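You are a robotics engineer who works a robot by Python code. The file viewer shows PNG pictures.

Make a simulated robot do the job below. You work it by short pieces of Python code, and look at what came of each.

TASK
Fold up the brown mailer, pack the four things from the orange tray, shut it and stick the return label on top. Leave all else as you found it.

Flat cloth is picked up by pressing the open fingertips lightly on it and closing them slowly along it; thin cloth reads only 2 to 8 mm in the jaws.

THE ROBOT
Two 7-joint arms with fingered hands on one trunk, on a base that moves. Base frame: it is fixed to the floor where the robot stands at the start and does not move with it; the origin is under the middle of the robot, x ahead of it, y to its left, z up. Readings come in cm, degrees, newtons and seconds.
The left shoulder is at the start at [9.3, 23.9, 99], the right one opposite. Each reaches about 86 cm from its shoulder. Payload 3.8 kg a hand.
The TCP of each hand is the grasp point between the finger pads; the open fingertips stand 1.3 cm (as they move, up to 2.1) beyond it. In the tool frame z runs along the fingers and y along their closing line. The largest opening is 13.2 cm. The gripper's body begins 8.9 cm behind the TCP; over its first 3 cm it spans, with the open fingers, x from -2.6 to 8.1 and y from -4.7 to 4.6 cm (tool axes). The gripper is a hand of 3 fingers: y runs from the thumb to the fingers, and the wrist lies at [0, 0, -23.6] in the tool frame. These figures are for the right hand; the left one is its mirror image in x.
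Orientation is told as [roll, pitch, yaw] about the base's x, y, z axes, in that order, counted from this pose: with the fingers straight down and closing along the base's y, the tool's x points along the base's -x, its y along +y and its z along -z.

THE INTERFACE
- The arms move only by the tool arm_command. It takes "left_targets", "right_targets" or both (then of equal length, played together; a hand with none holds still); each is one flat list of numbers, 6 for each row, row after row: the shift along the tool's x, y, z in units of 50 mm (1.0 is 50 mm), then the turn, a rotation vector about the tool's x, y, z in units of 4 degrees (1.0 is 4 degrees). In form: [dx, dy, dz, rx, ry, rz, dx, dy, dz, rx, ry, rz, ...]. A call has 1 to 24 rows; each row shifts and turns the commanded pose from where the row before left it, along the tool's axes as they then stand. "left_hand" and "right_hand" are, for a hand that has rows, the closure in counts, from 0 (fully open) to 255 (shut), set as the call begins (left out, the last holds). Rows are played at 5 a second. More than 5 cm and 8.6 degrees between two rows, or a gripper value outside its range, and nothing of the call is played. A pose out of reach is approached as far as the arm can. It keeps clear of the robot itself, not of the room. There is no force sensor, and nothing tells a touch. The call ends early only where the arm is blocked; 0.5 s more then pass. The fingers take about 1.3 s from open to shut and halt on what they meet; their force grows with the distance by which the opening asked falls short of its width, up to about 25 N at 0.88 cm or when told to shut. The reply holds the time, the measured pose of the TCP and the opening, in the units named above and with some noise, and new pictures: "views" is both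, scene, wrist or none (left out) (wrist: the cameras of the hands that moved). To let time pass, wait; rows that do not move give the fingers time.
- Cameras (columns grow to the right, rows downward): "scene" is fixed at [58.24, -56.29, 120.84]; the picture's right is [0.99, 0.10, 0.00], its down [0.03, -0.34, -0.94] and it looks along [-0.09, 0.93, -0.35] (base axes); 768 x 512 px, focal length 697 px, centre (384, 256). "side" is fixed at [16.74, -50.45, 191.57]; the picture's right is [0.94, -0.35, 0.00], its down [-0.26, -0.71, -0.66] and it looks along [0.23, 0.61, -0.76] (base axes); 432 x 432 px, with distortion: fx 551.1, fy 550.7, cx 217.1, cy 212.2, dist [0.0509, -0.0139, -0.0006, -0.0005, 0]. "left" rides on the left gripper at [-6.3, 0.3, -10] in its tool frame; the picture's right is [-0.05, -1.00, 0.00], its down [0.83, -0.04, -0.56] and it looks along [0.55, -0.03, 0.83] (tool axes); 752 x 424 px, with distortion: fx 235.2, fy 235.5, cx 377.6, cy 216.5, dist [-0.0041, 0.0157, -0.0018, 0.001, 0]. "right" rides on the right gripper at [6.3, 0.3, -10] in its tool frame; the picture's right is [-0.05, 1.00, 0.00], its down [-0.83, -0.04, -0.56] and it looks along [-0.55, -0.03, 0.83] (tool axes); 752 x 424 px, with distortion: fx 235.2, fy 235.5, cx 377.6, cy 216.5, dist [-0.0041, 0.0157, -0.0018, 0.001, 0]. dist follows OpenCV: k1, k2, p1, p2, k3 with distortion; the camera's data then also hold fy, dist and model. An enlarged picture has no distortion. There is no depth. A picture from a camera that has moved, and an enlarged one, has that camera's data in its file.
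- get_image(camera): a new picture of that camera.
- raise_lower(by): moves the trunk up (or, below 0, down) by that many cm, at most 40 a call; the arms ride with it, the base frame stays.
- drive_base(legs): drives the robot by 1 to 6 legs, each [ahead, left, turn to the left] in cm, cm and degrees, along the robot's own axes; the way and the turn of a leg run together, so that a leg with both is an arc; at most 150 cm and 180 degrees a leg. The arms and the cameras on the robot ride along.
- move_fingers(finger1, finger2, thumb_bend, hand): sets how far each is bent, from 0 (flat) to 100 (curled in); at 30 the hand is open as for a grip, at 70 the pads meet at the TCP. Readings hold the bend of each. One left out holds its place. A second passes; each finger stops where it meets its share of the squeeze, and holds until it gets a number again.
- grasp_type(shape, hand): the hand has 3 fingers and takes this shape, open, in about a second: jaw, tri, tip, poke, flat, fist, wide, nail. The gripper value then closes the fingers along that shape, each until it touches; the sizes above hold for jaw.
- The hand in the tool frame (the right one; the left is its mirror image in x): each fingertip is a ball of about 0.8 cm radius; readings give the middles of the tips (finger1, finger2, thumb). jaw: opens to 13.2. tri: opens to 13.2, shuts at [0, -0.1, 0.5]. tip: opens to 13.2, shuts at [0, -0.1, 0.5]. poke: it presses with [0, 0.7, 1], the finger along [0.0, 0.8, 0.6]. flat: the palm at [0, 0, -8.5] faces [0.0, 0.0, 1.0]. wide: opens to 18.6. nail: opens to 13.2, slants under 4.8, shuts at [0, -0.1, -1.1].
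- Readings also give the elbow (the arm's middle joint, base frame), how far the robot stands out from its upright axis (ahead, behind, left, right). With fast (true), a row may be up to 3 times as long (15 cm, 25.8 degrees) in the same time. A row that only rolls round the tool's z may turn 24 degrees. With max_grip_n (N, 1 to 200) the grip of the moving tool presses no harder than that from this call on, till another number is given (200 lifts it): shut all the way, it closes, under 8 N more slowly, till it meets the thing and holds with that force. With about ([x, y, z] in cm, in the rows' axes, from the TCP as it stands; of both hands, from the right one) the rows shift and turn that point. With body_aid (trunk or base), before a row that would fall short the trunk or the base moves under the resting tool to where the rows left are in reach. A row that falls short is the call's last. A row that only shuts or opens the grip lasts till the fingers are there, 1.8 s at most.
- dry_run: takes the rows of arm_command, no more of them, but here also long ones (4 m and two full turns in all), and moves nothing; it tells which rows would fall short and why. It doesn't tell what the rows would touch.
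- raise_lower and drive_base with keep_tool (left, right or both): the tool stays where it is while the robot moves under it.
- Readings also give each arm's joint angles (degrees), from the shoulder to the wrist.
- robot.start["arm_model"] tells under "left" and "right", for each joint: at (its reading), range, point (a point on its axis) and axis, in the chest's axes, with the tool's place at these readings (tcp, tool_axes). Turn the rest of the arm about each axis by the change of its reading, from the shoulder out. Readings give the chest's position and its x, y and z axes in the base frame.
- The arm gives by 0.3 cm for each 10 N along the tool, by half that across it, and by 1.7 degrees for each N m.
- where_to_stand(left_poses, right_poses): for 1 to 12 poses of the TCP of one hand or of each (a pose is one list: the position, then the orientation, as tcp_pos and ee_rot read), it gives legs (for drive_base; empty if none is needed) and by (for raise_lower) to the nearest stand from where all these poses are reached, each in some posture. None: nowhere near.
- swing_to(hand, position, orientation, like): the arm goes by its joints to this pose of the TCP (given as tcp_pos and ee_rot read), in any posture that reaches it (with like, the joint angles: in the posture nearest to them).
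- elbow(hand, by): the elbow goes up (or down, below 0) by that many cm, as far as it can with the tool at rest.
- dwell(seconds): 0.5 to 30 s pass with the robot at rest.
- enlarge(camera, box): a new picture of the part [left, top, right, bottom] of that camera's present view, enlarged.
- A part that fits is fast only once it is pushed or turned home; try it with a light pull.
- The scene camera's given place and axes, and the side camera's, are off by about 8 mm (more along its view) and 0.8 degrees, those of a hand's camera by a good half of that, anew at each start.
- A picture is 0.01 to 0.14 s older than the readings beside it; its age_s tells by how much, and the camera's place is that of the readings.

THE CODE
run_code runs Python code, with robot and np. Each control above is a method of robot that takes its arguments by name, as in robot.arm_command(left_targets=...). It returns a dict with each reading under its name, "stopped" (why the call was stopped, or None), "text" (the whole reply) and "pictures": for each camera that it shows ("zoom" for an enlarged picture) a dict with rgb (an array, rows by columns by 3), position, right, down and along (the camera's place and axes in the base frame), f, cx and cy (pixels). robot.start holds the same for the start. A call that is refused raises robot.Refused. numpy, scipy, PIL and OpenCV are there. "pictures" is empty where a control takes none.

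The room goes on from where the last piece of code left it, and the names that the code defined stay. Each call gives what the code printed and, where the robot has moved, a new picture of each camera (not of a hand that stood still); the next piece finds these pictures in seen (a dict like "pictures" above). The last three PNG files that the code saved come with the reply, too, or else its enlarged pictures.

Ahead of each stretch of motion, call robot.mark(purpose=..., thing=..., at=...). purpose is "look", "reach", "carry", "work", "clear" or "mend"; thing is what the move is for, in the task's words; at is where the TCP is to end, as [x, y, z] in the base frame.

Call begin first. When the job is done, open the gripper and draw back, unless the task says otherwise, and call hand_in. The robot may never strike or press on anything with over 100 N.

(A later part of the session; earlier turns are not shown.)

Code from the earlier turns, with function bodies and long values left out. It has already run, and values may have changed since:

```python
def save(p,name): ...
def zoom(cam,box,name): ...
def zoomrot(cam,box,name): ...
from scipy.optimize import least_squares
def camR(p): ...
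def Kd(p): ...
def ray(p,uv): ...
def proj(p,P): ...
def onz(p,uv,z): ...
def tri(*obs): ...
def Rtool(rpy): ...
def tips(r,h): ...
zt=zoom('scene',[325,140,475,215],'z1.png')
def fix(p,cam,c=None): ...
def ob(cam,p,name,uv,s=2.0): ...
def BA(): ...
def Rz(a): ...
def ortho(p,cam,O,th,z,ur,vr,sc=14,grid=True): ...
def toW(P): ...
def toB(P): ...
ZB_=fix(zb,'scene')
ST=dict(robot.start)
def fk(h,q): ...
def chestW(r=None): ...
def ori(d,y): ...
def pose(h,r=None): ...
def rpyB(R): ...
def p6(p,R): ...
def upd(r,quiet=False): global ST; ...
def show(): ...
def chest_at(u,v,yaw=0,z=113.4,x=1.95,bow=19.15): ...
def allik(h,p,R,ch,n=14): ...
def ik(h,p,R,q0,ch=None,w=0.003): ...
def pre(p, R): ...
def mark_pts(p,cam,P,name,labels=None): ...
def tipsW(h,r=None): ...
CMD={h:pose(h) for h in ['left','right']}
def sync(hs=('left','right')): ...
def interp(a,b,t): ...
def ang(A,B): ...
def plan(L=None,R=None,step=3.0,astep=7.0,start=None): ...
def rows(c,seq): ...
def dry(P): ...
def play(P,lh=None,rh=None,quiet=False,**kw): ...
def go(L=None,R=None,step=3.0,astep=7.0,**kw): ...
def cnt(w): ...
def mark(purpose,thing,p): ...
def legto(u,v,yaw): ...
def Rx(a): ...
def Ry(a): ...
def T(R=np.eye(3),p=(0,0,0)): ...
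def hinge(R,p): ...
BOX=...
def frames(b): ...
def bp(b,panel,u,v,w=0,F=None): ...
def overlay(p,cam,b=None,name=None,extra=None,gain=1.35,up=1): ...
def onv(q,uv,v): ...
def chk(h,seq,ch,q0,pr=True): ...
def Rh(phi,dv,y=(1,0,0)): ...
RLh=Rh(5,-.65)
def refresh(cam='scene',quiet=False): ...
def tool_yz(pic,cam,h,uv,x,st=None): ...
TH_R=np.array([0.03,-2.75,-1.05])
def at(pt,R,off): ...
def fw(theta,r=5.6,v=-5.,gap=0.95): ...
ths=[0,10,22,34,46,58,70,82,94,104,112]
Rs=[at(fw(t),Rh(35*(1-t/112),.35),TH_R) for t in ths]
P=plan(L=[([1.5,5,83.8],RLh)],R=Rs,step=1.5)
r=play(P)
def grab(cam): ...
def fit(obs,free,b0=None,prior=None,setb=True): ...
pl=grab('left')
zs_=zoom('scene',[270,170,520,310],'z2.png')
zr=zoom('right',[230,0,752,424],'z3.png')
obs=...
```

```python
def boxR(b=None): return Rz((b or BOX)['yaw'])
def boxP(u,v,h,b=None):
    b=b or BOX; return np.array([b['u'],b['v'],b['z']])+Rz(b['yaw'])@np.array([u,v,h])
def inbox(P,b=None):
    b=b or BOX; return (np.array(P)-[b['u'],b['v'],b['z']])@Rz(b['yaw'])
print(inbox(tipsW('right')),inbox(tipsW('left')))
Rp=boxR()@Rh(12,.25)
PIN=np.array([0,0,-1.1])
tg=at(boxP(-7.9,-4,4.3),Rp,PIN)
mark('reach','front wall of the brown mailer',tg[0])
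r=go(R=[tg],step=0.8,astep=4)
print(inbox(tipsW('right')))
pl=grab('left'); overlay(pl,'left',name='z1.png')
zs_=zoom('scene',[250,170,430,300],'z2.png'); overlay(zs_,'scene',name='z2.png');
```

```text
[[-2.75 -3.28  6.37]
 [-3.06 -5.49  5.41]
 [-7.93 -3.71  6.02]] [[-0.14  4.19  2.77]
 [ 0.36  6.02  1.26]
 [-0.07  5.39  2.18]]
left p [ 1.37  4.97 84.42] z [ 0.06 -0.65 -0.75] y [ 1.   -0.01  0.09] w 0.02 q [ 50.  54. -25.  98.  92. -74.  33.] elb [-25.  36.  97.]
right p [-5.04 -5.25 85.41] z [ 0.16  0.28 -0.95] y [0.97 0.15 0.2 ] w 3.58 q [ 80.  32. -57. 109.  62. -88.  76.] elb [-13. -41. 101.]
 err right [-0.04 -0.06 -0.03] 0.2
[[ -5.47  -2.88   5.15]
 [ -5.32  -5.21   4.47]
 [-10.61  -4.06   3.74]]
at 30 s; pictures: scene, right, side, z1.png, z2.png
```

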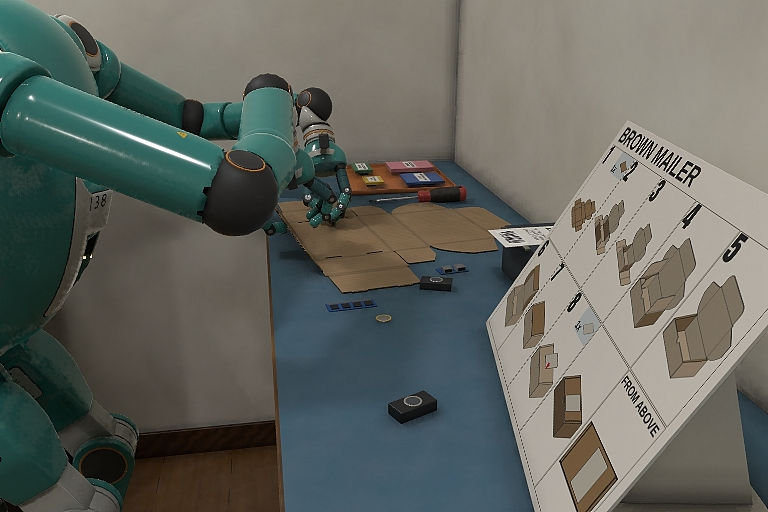

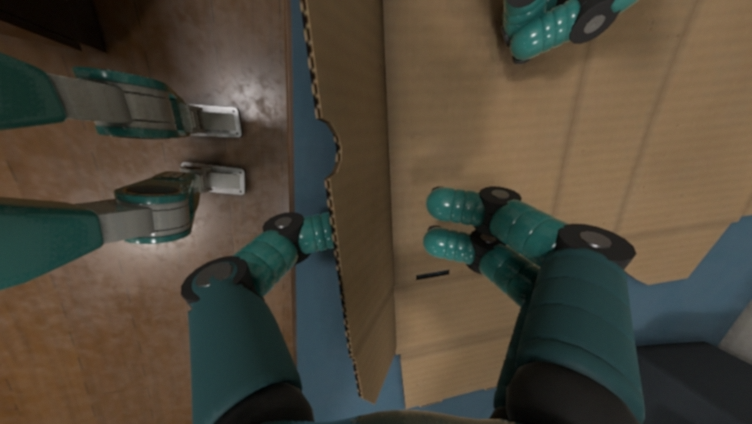

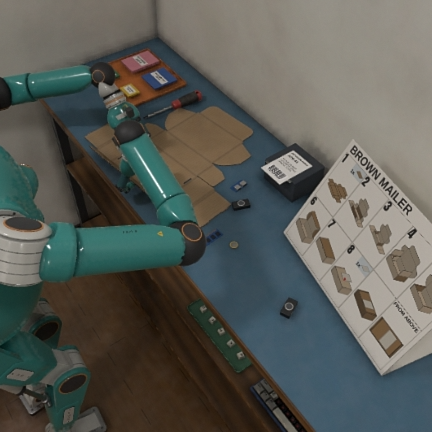

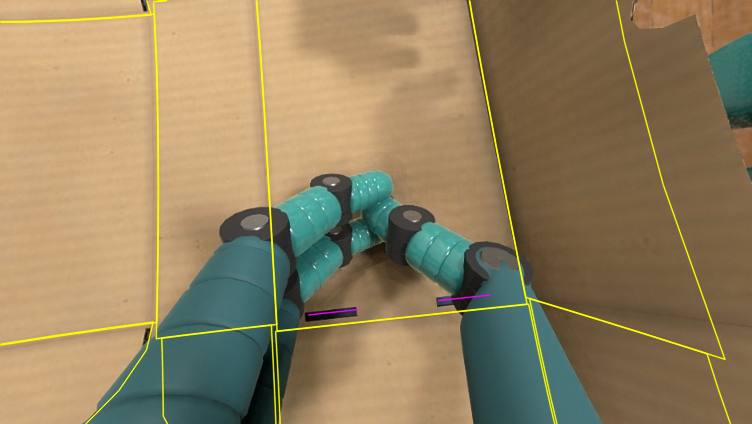

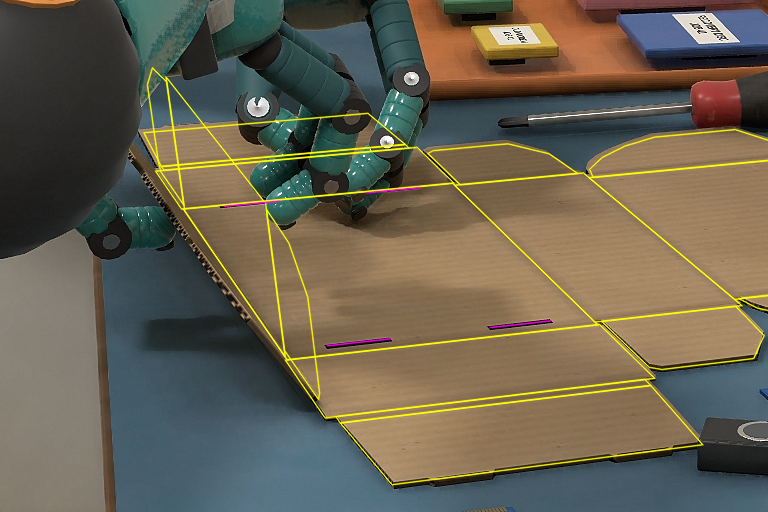

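```python
pr=grab('right')
obs=[(pl,'left','F',(-13.35,1.05,0.15),(697,17)),(pr,'right','F',(-13.35,1.05,0),(319,119)),(pr,'right','F',(-13.35,-1.05,0),(328,180))]
b=fit(obs,['F'])
z=zoom('scene',[255,200,335,275],'z1.png'); overlay(z,'scene',name='z1.png',extra=tipsW('right'),gain=1.7); overlay(pr,'right',name='z2.png');
```

```text
{'F': np.float64(52.8)} res cm [0.27 0.21 0.37]
at 30 s; pictures: z1.png, z2.png
```

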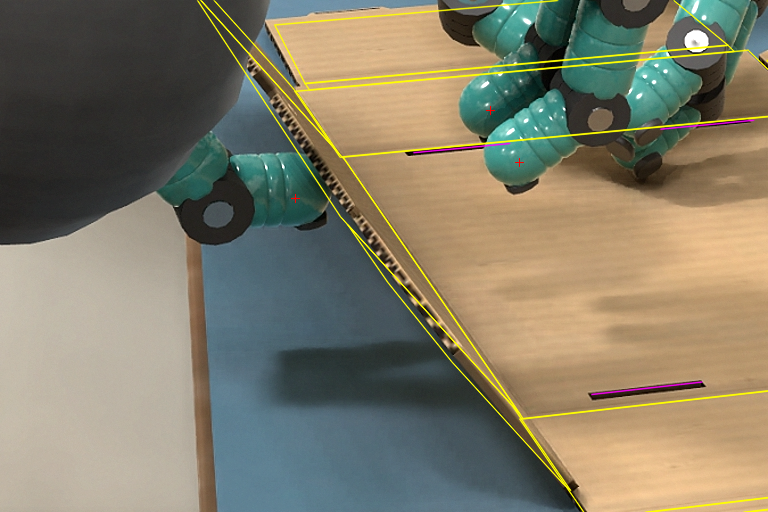

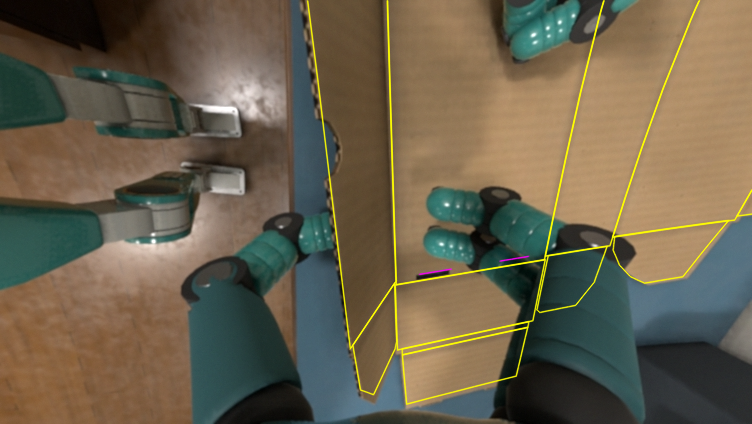

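```python
def fwb(theta,r=5.3,v=-3.7,gap=0.95):
    t=np.radians(theta); return boxP(-6.7-r*np.cos(t)-gap*np.sin(t),v,r*np.sin(t)-gap*np.cos(t))
OPEN_L=np.array([[-1.16,7.3,.47],[1.14,7.44,.51],[0,-7.45,.44]])
RLo=boxR()@Rh(2.5,-.5); print((OPEN_L@RLo.T)[:,2])
zc_=82.33+0.8-(OPEN_L@RLo.T)[:,2].min(); print(zc_)
pL=boxP(9.7,2.5,0); 
P=plan(L=[([2.5,5,86.3],RLh),(np.r_[pL[:2],86.0],RLo)],R=[at(fwb(44),boxR()@Rh(14,.25),TH_R),at(fwb(33),boxR()@Rh(16,.25),TH_R)],step=[1.0,1.2])
mark('reach','brown mailer',np.r_[pL[:2],zc_])
play({h:P[h][:3] for h in P},quiet=True)
P={h:P[h][3:] for h in P}
P2=plan(L=[(np.r_[pL[:2],zc_-0.6],RLo)],R=[None],step=0.7,start={h:P[h][-1] for h in P})
r=play({h:P[h]+P2[h] for h in P},lh=0)
print(r['left_fingertips'],tipsW('left'),inbox(tipsW('right')))
z=zoom('scene',[245,170,405,290],'z1.png'); overlay(z,'scene',name='z1.png',extra=tipsW('right'),gain=1.7);
```

```text
[ 0.49 -0.69 -0.71]
83.83565293724979
left p [11.15  3.34 83.8 ] z [ 0.11 -0.49 -0.87] y [0.99 0.15 0.04] w 13.19 q [ 69.  45. -34.  77.  81. -79.  41.] elb [-17.  29. 100.]
right p [-6.13 -5.07 84.16] z [ 0.22  0.28 -0.93] y [0.95 0.15 0.27] w 3.58 q [ 78.  32. -59. 114.  56. -87.  79.] elb [-14. -41. 100.]
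 err left [-0.09 -0.23  0.56] 0.3
 err right [-0.04  0.03  0.12] 0.4
[[-1.13, 7.29, 0.54], [1.19, 7.43, 0.47], [0.01, -7.57, 0.5]] [[18.54  3.16 84.2 ]
 [18.42  5.22 83.11]
 [ 3.72  2.   83.04]] [[ -6.65  -2.52   4.05]
 [ -6.45  -4.85   3.38]
 [-11.65  -3.66   2.46]]
at 34 s; pictures: scene, right, left, side, z1.png
```

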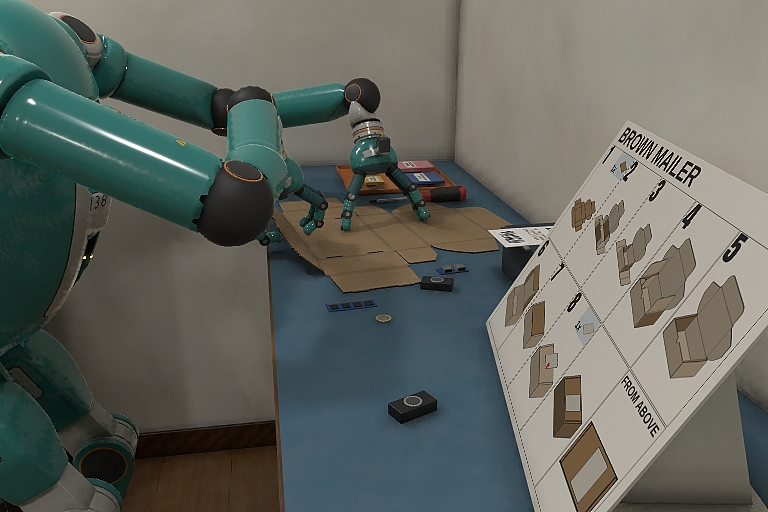

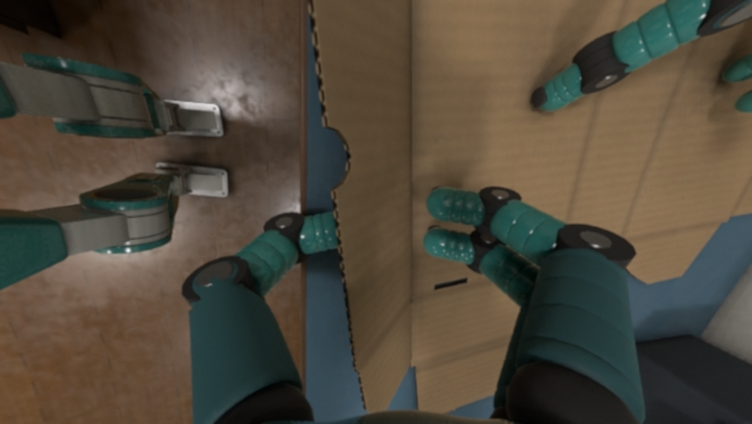

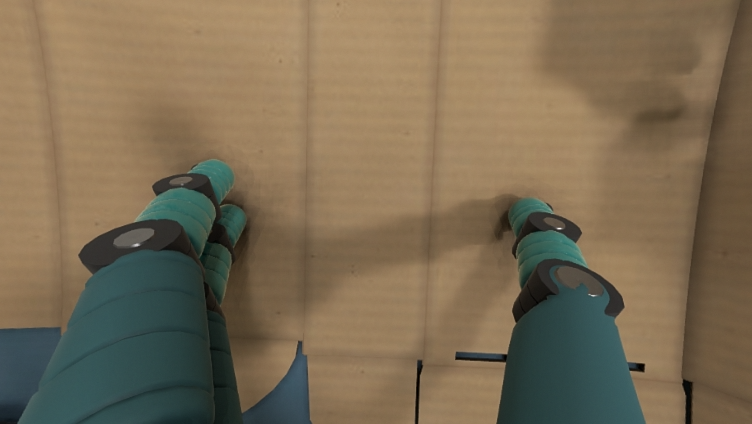

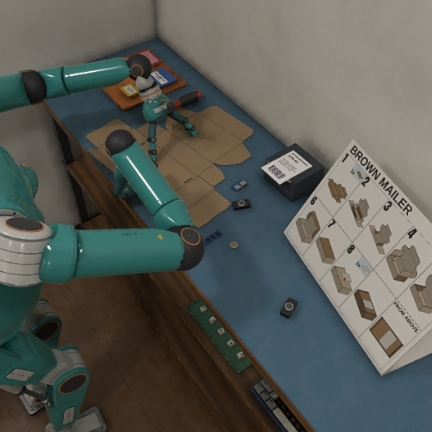

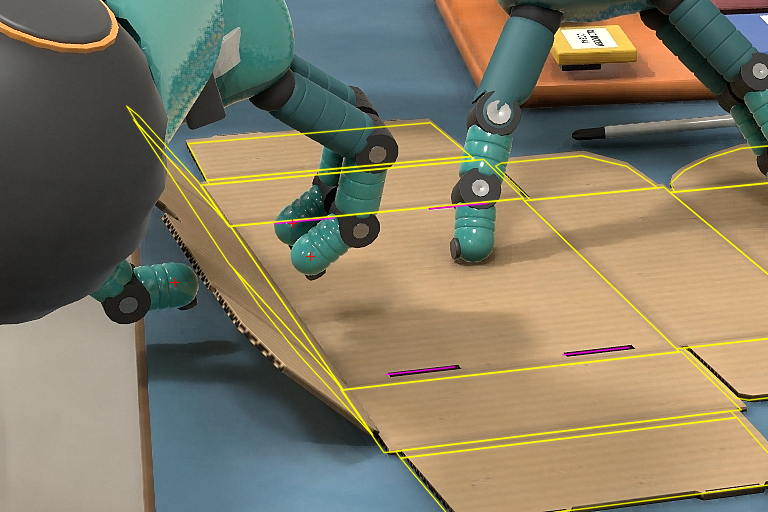

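```python
zr=zoom('right',[250,90,450,290],'z2.png')
pr=grab('right')
obs=[(pr,'right','F',(-13.35,1.05,0),(324,127)),(pr,'right','F',(-13.35,-1.05,0),(333,189)),(z,'scene','eFR',(-11.4,-16.7,0),(284,367))]
b=fit(obs[:2],['F'],setb=False);b=fit(obs[2:],['F'],setb=False)
b=fit(obs,['F']); overlay(z,'scene',name='z1.png',extra=tipsW('right'),gain=1.7);
```

```text
{'F': np.float64(41.76)} res cm [0.2  0.27]
{'F': np.float64(44.55)} res cm [0.02]
{'F': np.float64(42.62)} res cm [0.24 0.27 0.16]
at 34 s; pictures: z2.png, z1.png
```

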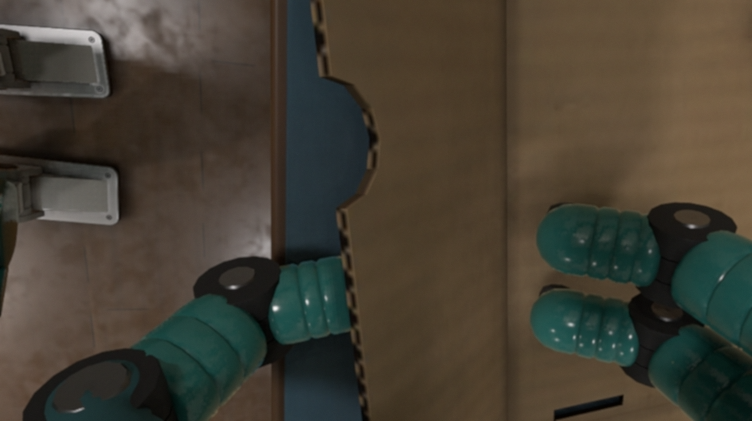

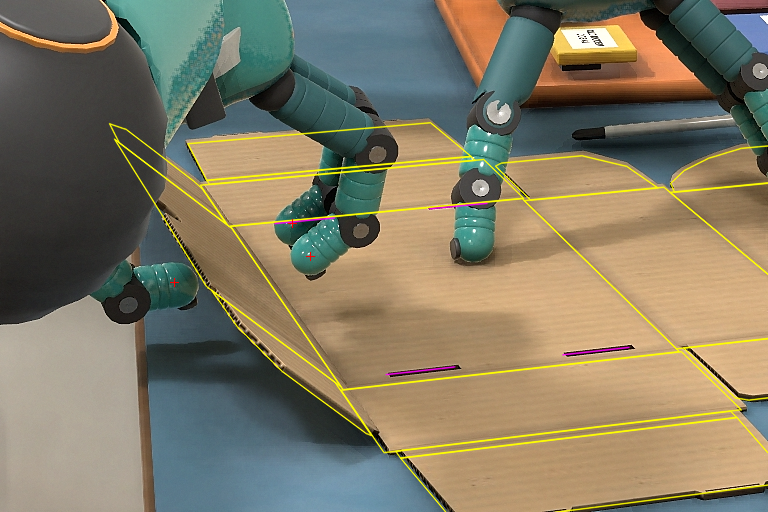

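```python
ths=[45,60,75,90,105,120,128,133]
Rs=[at(fwb(t),boxR()@Rh(16-12*(t-33)/100,.25),TH_R) for t in ths]
P=plan(R=Rs,step=1.5); mark('work','front wall of the brown mailer',P['right'][-1][0])
r=play(P); print(inbox(tipsW('right')))
za_=robot.enlarge(camera='scene',box=[255,170,415,290])['pictures']['zoom']; pra=grab('right')
Rs=[at(fwb(t),boxR()@Rh(4,.25),TH_R) for t in [120,105,90]]+[at(boxP(-9.5,-3.7,4.5),boxR()@Rh(4,.25),TH_R)]
r=go(R=Rs,step=1.5); print(inbox(tipsW('right')))
zb_=robot.enlarge(camera='scene',box=[255,170,415,290])['pictures']['zoom']
overlay(za_,'scene',dict(BOX,F=133),name='z1.png',gain=1.7); overlay(pra,'right',dict(BOX,F=133),name='z2.png'); overlay(zb_,'scene',dict(BOX,F=90),name='z3.png',gain=1.7);
```

```text
left p [11.11  3.38 83.83] z [ 0.1  -0.49 -0.87] y [0.99 0.14 0.03] w 13.19 q [ 69.  44. -34.  77.  81. -79.  41.] elb [-17.  29. 100.]
right p [ 1.29 -3.94 86.3 ] z [ 0.02  0.26 -0.97] y [0.99 0.16 0.06] w 3.66 q [ 87.  26. -55.  85.  73. -88.  61.] elb [-12. -37. 104.]
 err right [-0.3  -0.    0.43] 0.4
[[ 1.23 -2.52  5.7 ]
 [ 1.3  -4.84  5.  ]
 [-3.98 -3.67  5.19]]
left p [11.13  3.37 83.84] z [ 0.1  -0.49 -0.87] y [0.99 0.14 0.04] w 13.22 q [ 69.  44. -34.  77.  81. -79.  41.] elb [-17.  29. 100.]
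right p [-4.13 -4.74 86.04] z [ 0.03  0.25 -0.97] y [0.99 0.15 0.07] w 3.54 q [ 83.  30. -55. 100.  71. -90.  71.] elb [-13. -39. 102.]
 err right [-0.07  0.05  0.19] 0.3
[[-4.25 -2.5   5.45]
 [-4.18 -4.83  4.76]
 [-9.46 -3.64  4.92]]
at 38 s; pictures: scene, right, side, z1.png, z2.png, z3.png
```

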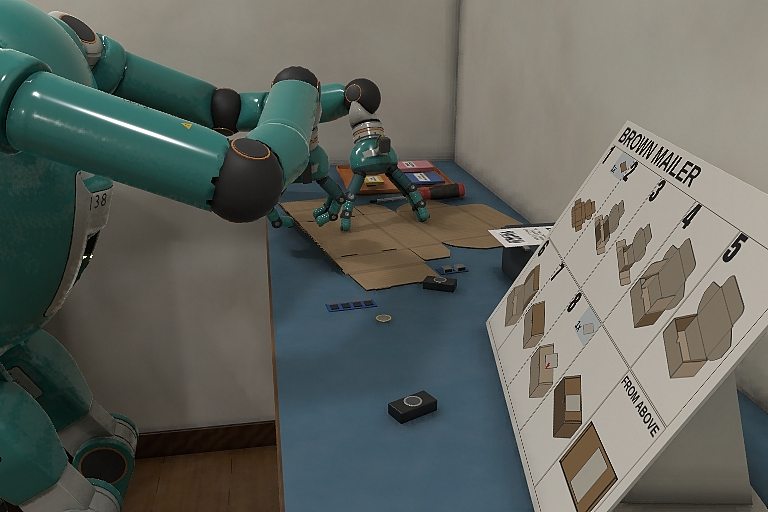

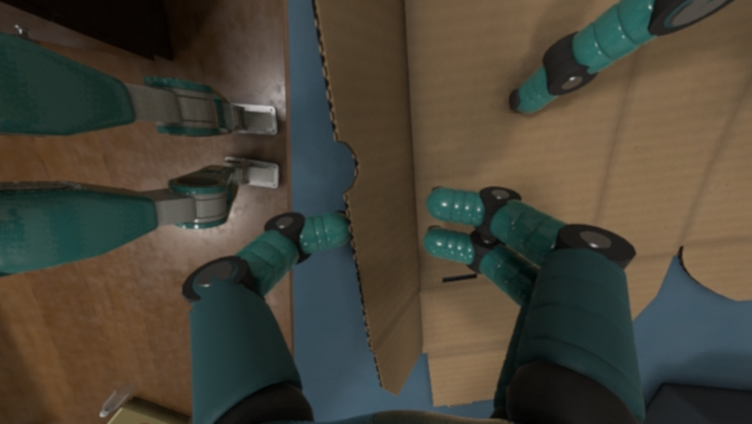

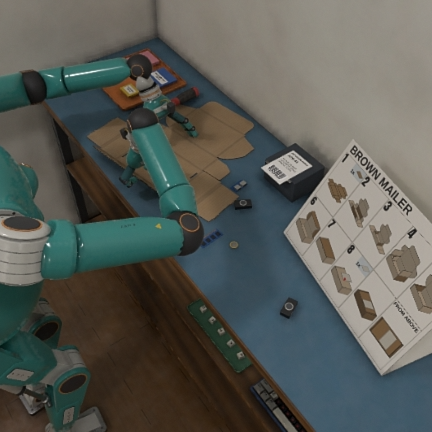

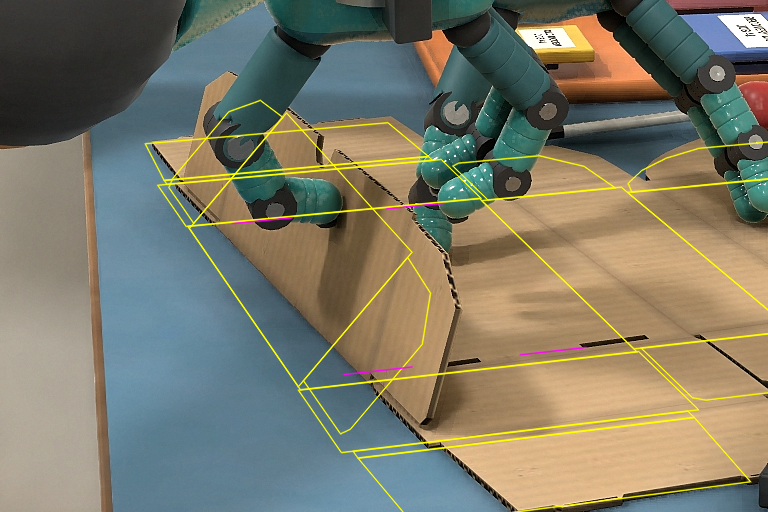

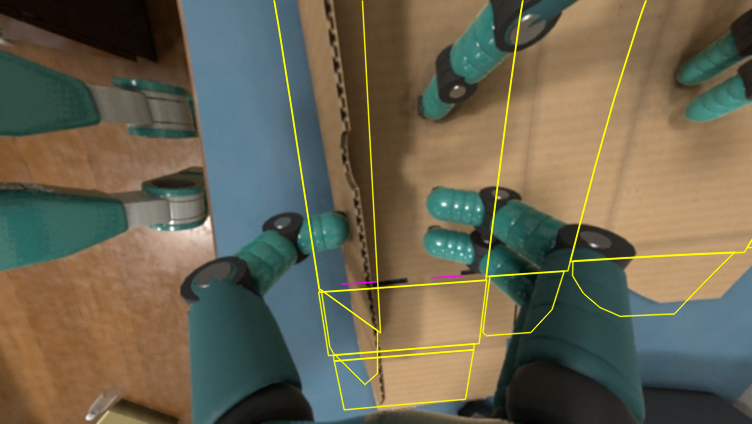

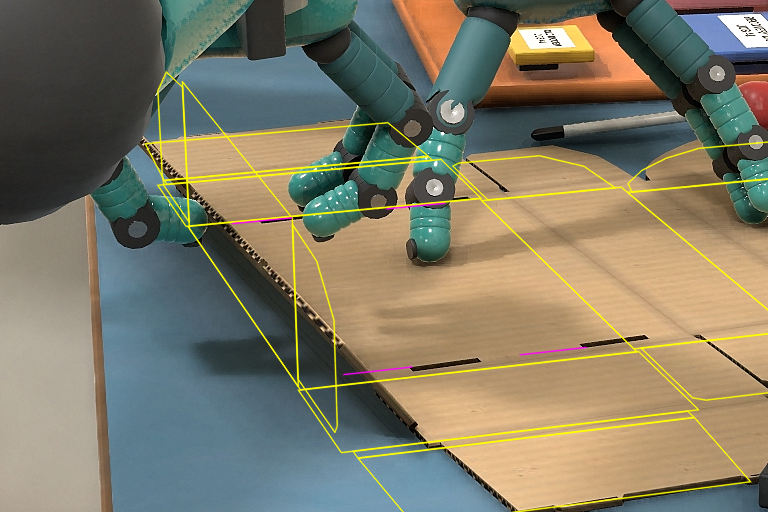

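```python
zs_=zoom('scene',[270,170,520,310],'z1.png'); pl=grab('left'); save(pl,'z2.png'); zsd=zoom('side',[80,70,290,260],'z3.png')
print(ST['text'])
```

```text
t: 37.6
left_tcp_pos: [47.71, 66.77, 83.84]
left_ee_rot: [2.5, -30.0, -68.1]
left_width: 13.22
left_shape: jaw
left_bend: [30.0, 30.0, 30.0]
left_fingertips: [[-1.13, 7.29, 0.54], [1.19, 7.39, 0.48], [-0.01, -7.47, 0.45]]
left_joint angles: [68.6, 44.5, -34.3, 76.8, 81.1, -79.1, 40.9]
left_elbow: [13.48, 84.17, 100.07]
right_tcp_pos: [35.05, 55.0, 86.04]
right_ee_rot: [4.0, 14.2, -65.3]
right_width: 3.54
right_shape: nail
right_bend: [63.0, 63.0, 48.0]
right_fingertips: [[1.22, 2.6, -1.15], [-1.21, 2.61, -1.05], [0.09, -2.64, -1.26]]
right_joint angles: [82.7, 29.5, -54.9, 99.7, 71.0, -89.7, 70.6]
right_elbow: [35.53, 19.78, 102.22]
right joints allow a turn about the tool's z of: [110.0, -240.0]
trunk travel left (down, up): [-43.0, 5.1]
robot x, y, heading: [-6.83, 38.24, 14.8]
stands out: [68.5, 28.0, 47.1, 35.0]
chest position: [-4.93, 38.67, 113.46]
chest axes: [[0.9133, 0.2431, -0.3269], [-0.2573, 0.9663, 0.0], [0.3159, 0.084, 0.9451]]
at 38 s; pictures: z1.png, z2.png, z3.png
```

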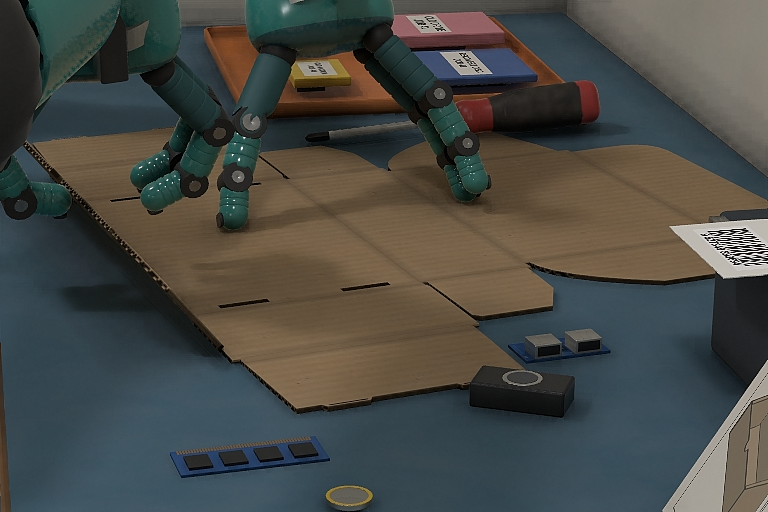

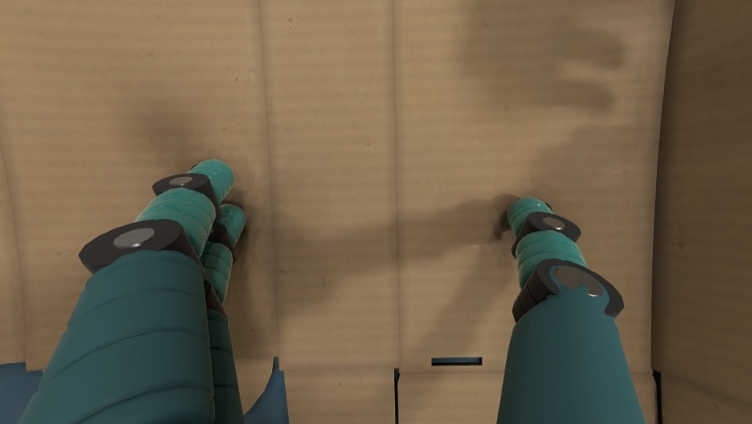

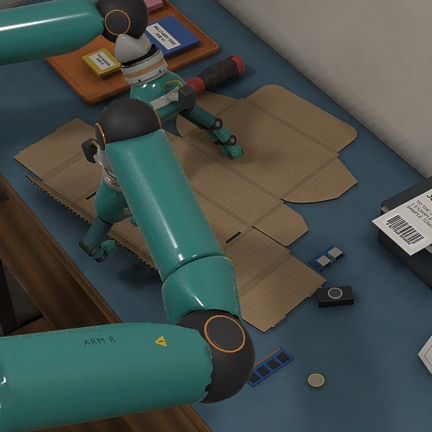

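```python
pr=grab('right')
obs=[(pl,'left','base',(4.87,10.15),(432,361)),(pl,'left','base',(2.15,10.15),(482,361)),
(zs_,'scene','base',(-4.87,-10.15),(220,306)),(zs_,'scene','base',(-2.15,-10.15),(268,301)),(zs_,'scene','base',(2.15,-10.15),(342,290)),(zs_,'scene','base',(4.87,-10.15),(389,284)),
(zs_,'scene','iR',(-6.05,-24.7),(297,409)),(pr,'right','base',(-4.87,-10.15),(443,281)),(pr,'right','base',(-2.15,-10.15),(476,277)),(pl,'left','base',(6.85,10.6),(397,369)),(pl,'left','base',(-6.85,10.6),(657,371))]
fit(obs,['u','v','yaw'])
fit([(pr,'right','F',(-13.35,1.05,0),(337,140)),(pr,'right','F',(-13.35,-1.05,0),(345,195))],['F'])
fit([(zb_,'scene','eFR',(-11.4,-16.7,0),(344,347))],['F'])
fit([(za_,'scene','eFR',(-11.4,-16.7,0),(458,307)),(za_,'scene','F',(-13.35,1.05,0),(320,133))],['F'],b0=dict(BOX,F=110),setb=False)
print(inbox(tipsW('right')),inbox(tipsW('left')))
ZS=fix(zs_,'scene'); ZT=fix(zt,'scene')
print('screwdriver tip',toW(onz(ZT,(226,377),82.4)),toW(onz(ZS,(306,137),82.4)),'end',toW(onz(ZT,(722,338),83.6)),toW(onz(ZS,(597,101),83.6)))
print('block',[toW(onz(ZB_,uv,82)) for uv in [(184,447),(304,450)]],[toW(onz(ZS,uv,82)) for uv in [(470,407),(564,416)]])
overlay(zs_,'scene',name='z1.png'); overlay(za_,'scene',dict(BOX,F=110),name='z2.png');overlay(zsd,'side',name='z3.png',up=1.5);
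```

```text
{'u': np.float64(4.02), 'v': np.float64(-0.07), 'yaw': np.float64(12.09)} res cm [0.16 0.17 0.05 0.04 0.04 0.   0.09 0.29 0.34 0.14 0.17]
{'F': np.float64(50.32)} res cm [0.04 0.36]
{'F': np.float64(53.73)} res cm [0.06]
{'F': np.float64(106.07)} res cm [0.31 0.18]
[[ -6.4   -2.1    5.45]
 [ -6.48  -4.43   4.76]
 [-11.67  -2.92   4.92]] [[14.86  0.15  2.03]
 [15.14  2.17  0.93]
 [ 0.23  2.15  0.99]]
screwdriver tip [10.84 21.08 82.4 ] [10.92 20.98 82.4 ] end [31.06 19.24 83.6 ] [31.63 22.48 83.6 ]
block [array([ 10.78, -26.06,  82.  ]), array([ 15.17, -27.12,  82.  ])] [array([ 11.6 , -25.87,  82.  ]), array([ 15.7 , -27.69,  82.  ])]
at 38 s; pictures: z1.png, z2.png, z3.png
```

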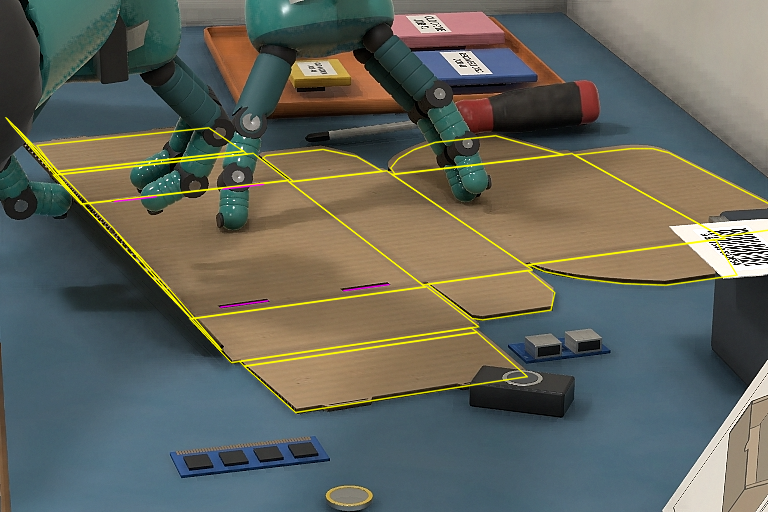

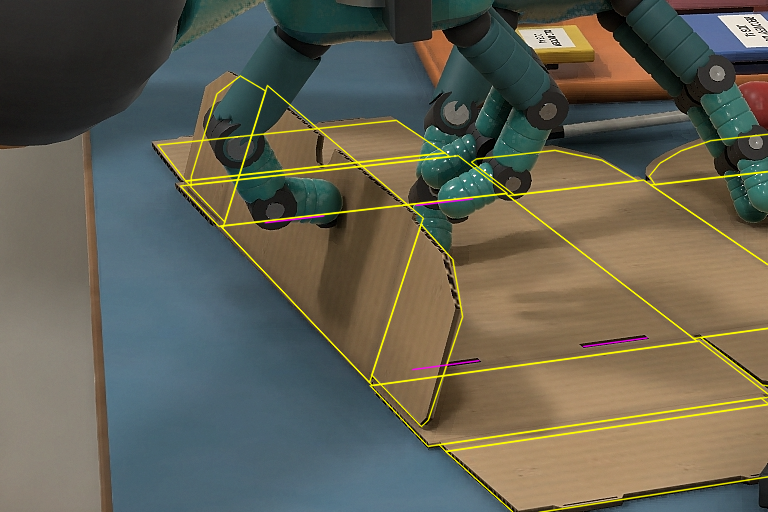

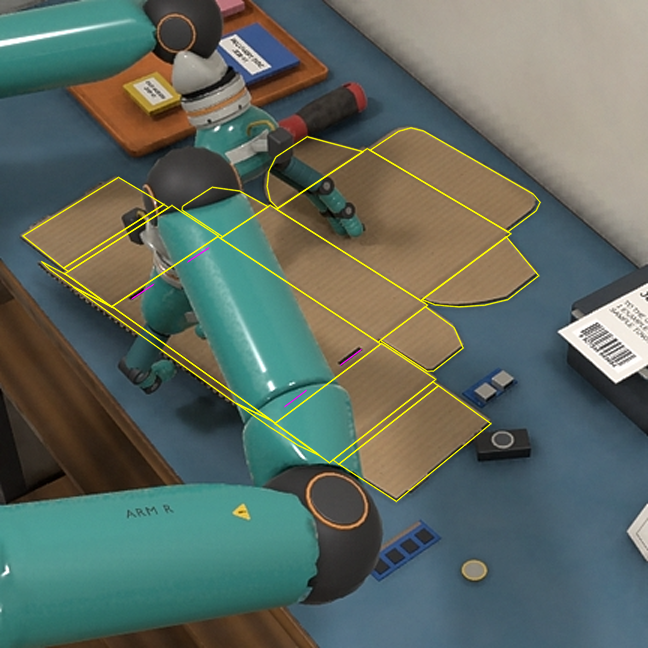

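```python
Rq=boxR()@Rh(18,.2)
tg=at(boxP(-12.0,-3.2,2.6),Rq,TH_R)
mark('reach','front wall of the brown mailer',tg[0])
r=go(R=[at(boxP(-12.4,-3.1,4.0),boxR()@Rh(10,.22),TH_R),tg],step=1.0,astep=5); print(inbox(tipsW('right')))
z=zoom('scene',[255,170,415,290],'z1.png'); overlay(z,'scene',name='z1.png',gain=1.7); pr=grab('right'); overlay(pr,'right',name='z2.png');
```

```text
left p [11.09  3.36 83.83] z [ 0.11 -0.49 -0.87] y [0.99 0.15 0.04] w 13.04 q [ 69.  45. -34.  77.  81. -79.  41.] elb [-17.  29. 100.]
right p [-4.31 -5.04 84.85] z [ 0.25  0.26 -0.93] y [0.93 0.2  0.31] w 3.55 q [ 82.  32. -61. 111.  56. -86.  75.] elb [-13. -40. 102.]
 err right [-0.1  -0.11  0.2 ] 0.2
[[ -7.13  -2.13   4.77]
 [ -6.94  -4.5    4.23]
 [-12.08  -3.27   3.05]]
at 39 s; pictures: scene, right, side, z1.png, z2.png
```

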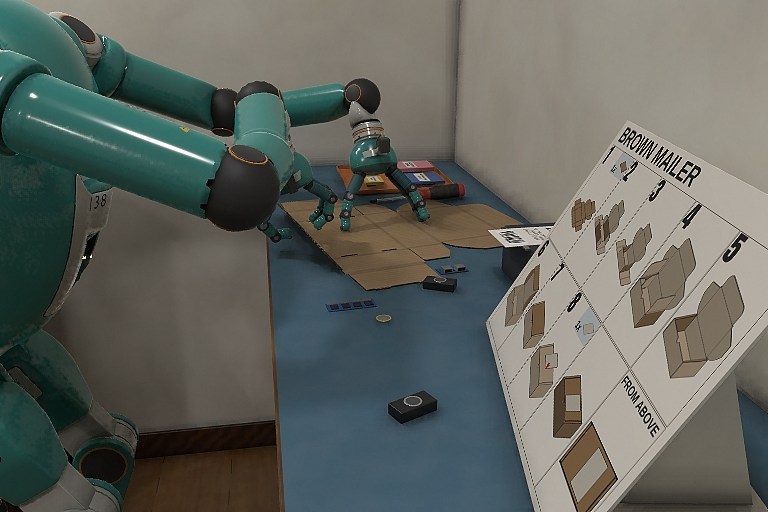

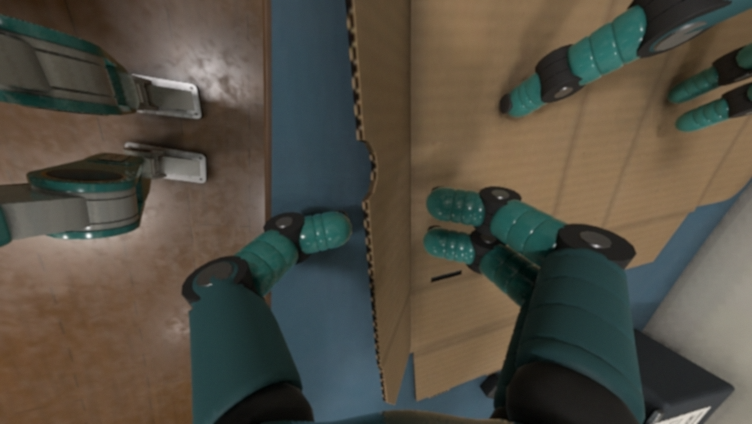

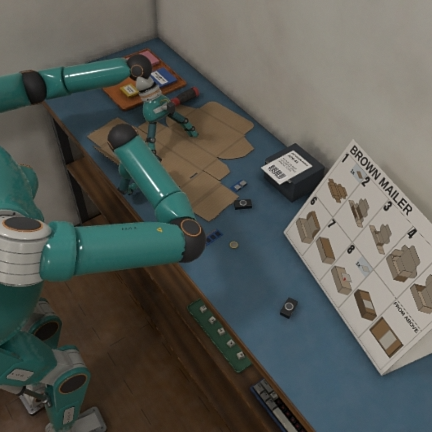

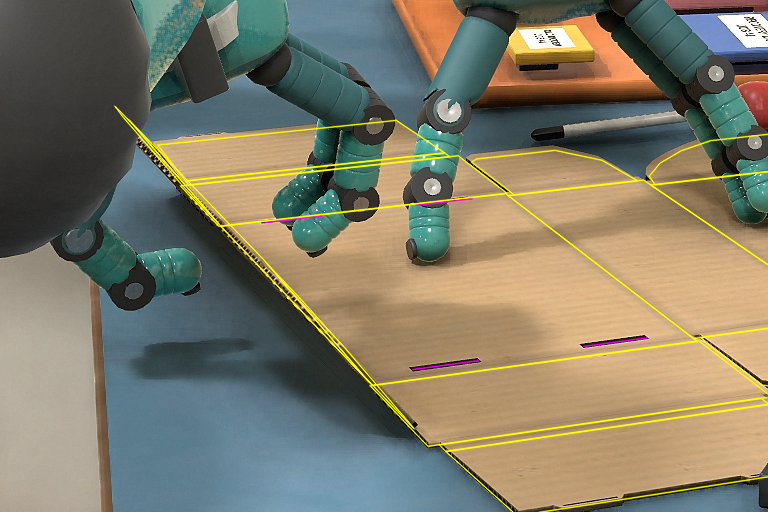

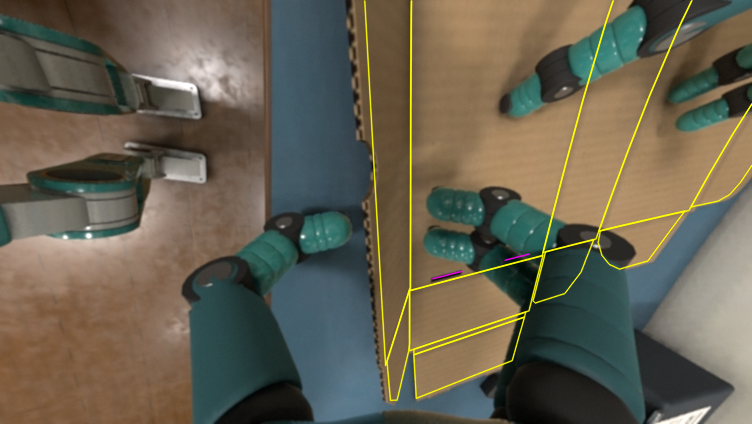

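```python
BOX['F']=51.
def wallpt(theta,r,v,b=None):
    t=np.radians(theta); return boxP(-6.7-r*np.cos(t),v,r*np.sin(t),b)
Rq=boxR()@Rh(32,.15)
tg=at(wallpt(51,4.6,-3.2),Rq,PIN)
pl_,Rl_=CMD['left']
mark('mend','brown mailer',tg[0])
go(L=[(pl_+[0,0,2.0],Rl_)],R=[tg],step=0.7,astep=5,rh=cnt(1.2),quiet=True)
r=upd(robot.arm_command(right_targets=[0]*6,right_hand=255)); print(r['right_fingertips'],inbox(tipsW('right')))
```

```text
left p [11.14  3.37 85.39] z [ 0.11 -0.49 -0.87] y [0.99 0.14 0.04] w 13.15 q [ 70.  45. -34.  78.  82. -80.  42.] elb [-17.  29. 101.]
right p [-4.22 -4.88 85.08] z [ 0.48  0.25 -0.84] y [0.83 0.18 0.53] w 0.01 q [ 80.  32. -67. 119.  38. -88.  83.] elb [-13. -40. 101.]
[[1.15, 0.57, -1.13], [-1.22, 0.67, -1.12], [-0.01, -0.87, -1.17]] [[ -9.26  -2.     4.29]
 [ -8.99  -4.35   4.04]
 [-10.41  -3.16   3.42]]
at 41 s; pictures: scene, right, left, side
```

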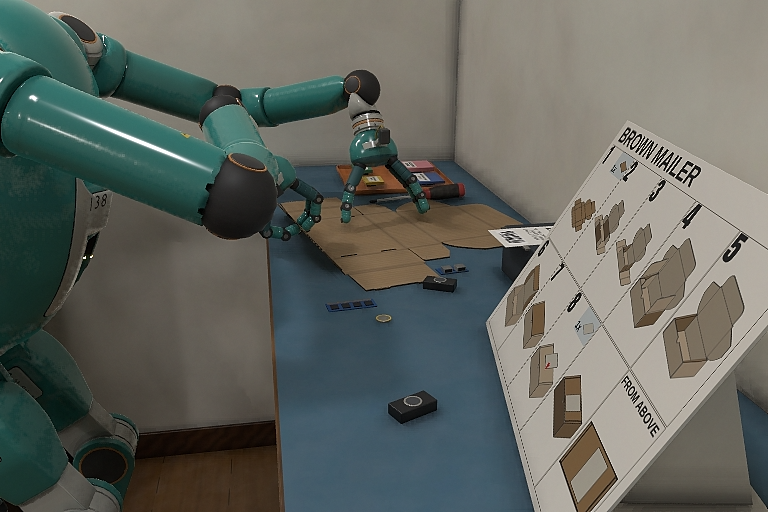

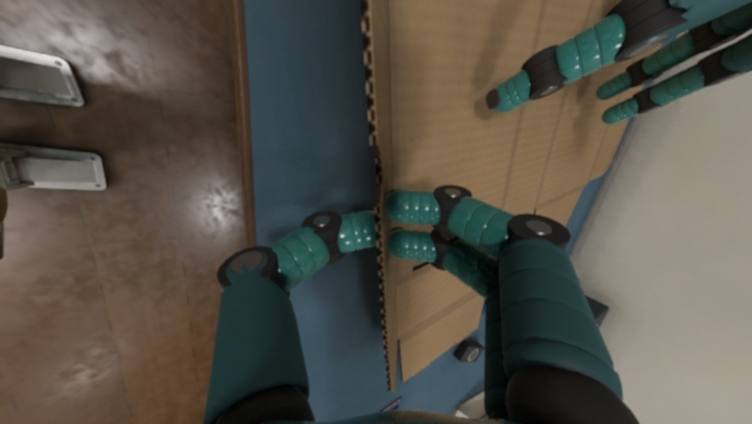

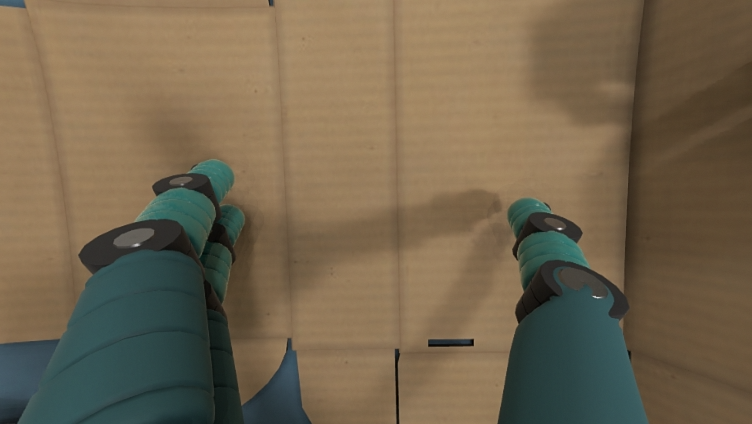

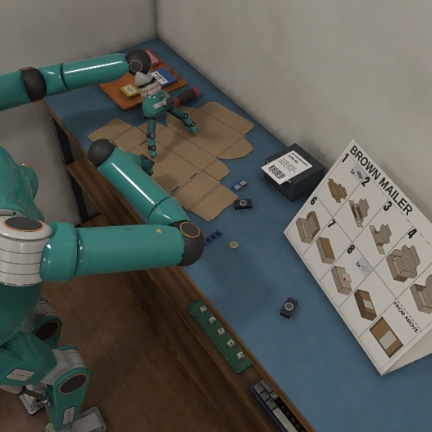

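```python
def moved(pose_,b0,b1):
    A=frames(b0)['base'];B=frames(b1)['base'];M=B@np.linalg.inv(A)@T(pose_[1],pose_[0]); return (M[:3,3],M[:3,:3])
def lerpb(b0,b1,t): return {k:b0[k]+(b1[k]-b0[k])*t for k in b0}
b0=dict(BOX); b1=dict(BOX,u=-1.2,v=0.,yaw=0.)
Rs=[moved(CMD['right'],b0,lerpb(b0,b1,t)) for t in np.linspace(0,1,7)[1:]]
RLo=Rh(2.5,-.5); l0=CMD['left']; l1=(np.array([9.5,2.4,85.0]),RLo)
Ls=[interp(l0,l1,t) for t in np.linspace(0,1,7)[1:]]+[([9.5,2.4,82.65],RLo)]
mark('mend','brown mailer',Rs[-1][0])
r=go(L=Ls,R=Rs,step=[1.5]*6+[0.7]); BOX.update(b1)
print(r['left_fingertips'],tipsW('left'))
zs_=zoom('scene',[240,170,490,310],'z1.png'); overlay(zs_,'scene',name='z1.png'); pl=grab('left'); overlay(pl,'left',name='z2.png');
```

```text
left p [ 9.57  2.22 83.66] z [ 0.03 -0.5  -0.86] y [ 1.   -0.01  0.04] w 13.15 q [ 69.  43. -35.  76.  84. -82.  33.] elb [-17.  28. 100.]
right p [-10.28  -3.05  85.06] z [ 0.53  0.15 -0.83] y [ 0.84 -0.    0.54] w 0.01 q [  80.   21.  -70.  123.   31. -106.  101.] elb [-14. -34.  99.]
 err left [ 0.07 -0.18  1.01] 0.5
 err right [-0.06 -0.02  0.23] 0.5
[[-1.13, 7.29, 0.54], [1.17, 7.51, 0.55], [0.03, -7.6, 0.35]] [[16.85  0.92 84.04]
 [17.12  2.91 82.88]
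 [ 1.99  2.11 83.06]]
at 44 s; pictures: scene, right, left, side, z1.png, z2.png
```

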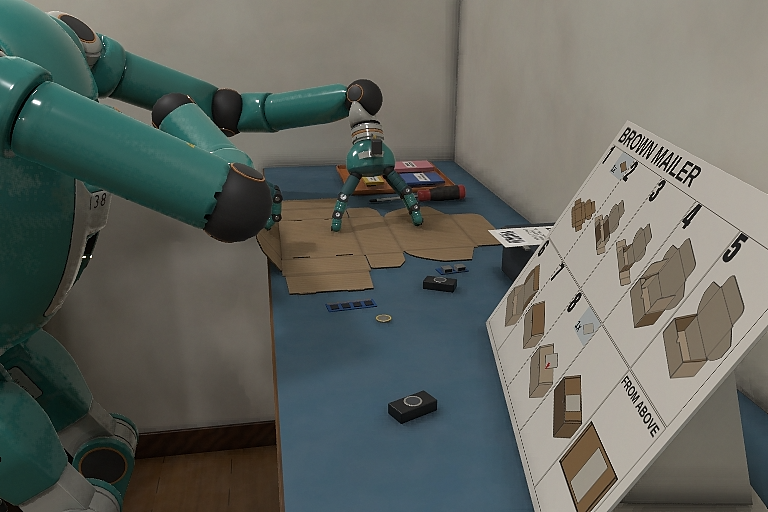

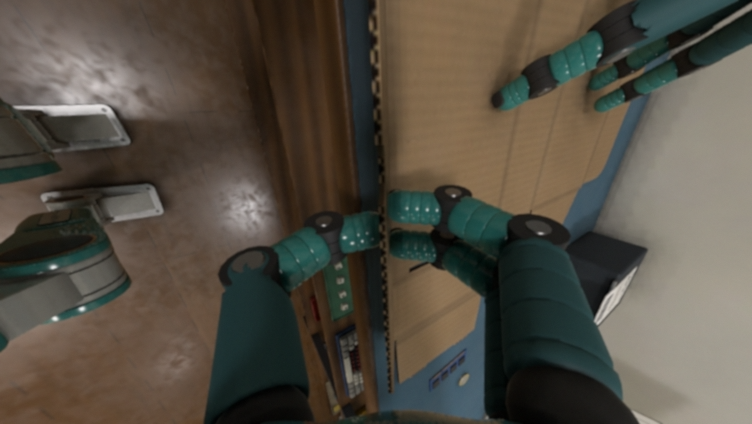

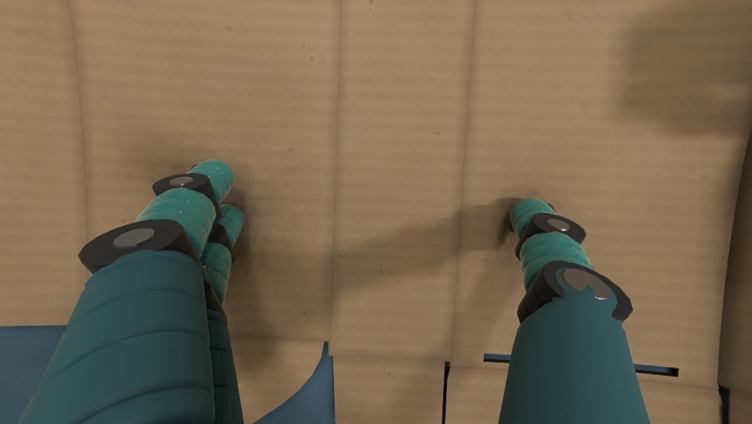

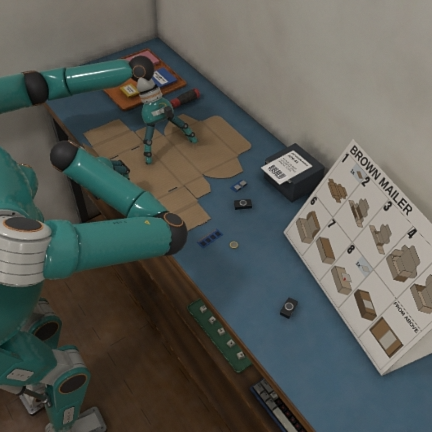

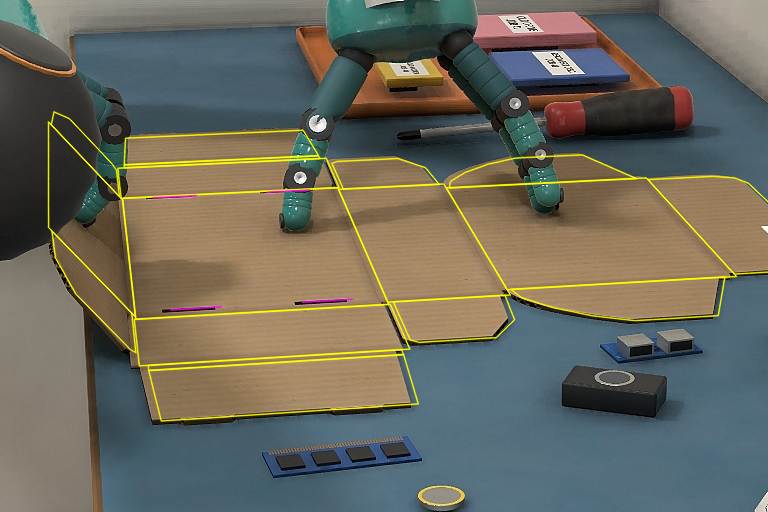

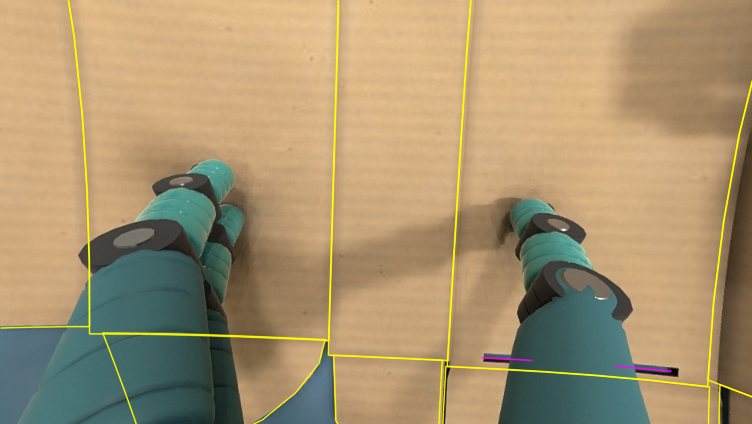

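```python
obs=[(pl,'left','base',(4.87,10.15),(485,357)),(pl,'left','base',(-4.87,10.15),(678,372)),(zs_,'scene','base',(-4.87,-10.15),(163,311)),(zs_,'scene','base',(-2.15,-10.15),(215,309)),(zs_,'scene','base',(2.15,-10.15),(295,303)),(zs_,'scene','base',(4.87,-10.15),(347,301))]
fit(obs,['u','v','yaw'])
def fwpose(t,r=5.2,v=-2.9): return at(fwb(t,r=r,v=v),boxR()@Rh(np.interp(t,[50,130,170],[30,5,8]),np.interp(t,[50,130],[.15,.25])),TH_R)
P=plan(R=[fwpose(t,r) for t,r in [(58,5.2),(70,5.4),(85,5.4),(100,5.3),(115,5.2),(130,5.1)]],step=1.1)
mark('work','front wall of the brown mailer',P['right'][-1][0])
r=play(P,rh=cnt(3.6)); print(inbox(tipsW('right')),r['right_fingertips'],r['left_fingertips'])
z=zoom('scene',[240,170,420,290],'z1.png'); overlay(z,'scene',dict(BOX,F=130),name='z1.png',gain=1.6);
```

```text
{'u': np.float64(-1.51), 'v': np.float64(-0.04), 'yaw': np.float64(-0.21)} res cm [0.09 0.09 0.05 0.1  0.04 0.09]
left p [ 9.53  2.23 83.74] z [ 0.03 -0.5  -0.86] y [ 1.   -0.01  0.04] w 13.2 q [ 69.  43. -35.  76.  84. -82.  33.] elb [-17.  28. 100.]
right p [-3.03 -2.86 86.03] z [ 0.08  0.25 -0.96] y [ 1.   -0.    0.08] w 3.64 q [ 82.  25. -53.  97.  65. -92.  79.] elb [-13. -37. 101.]
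 err right [-0.19 -0.16  0.11] 0.2
[[ 0.97 -1.98  5.43]
 [ 1.04 -4.33  4.81]
 [-4.18 -3.19  4.79]] [[1.16, 2.61, -1.11], [-1.27, 2.62, -1.1], [-0.06, -2.58, -1.22]] [[-1.13, 7.29, 0.54], [1.17, 7.51, 0.55], [0.05, -7.53, 0.38]]
at 46 s; pictures: scene, right, side, z1.png
```

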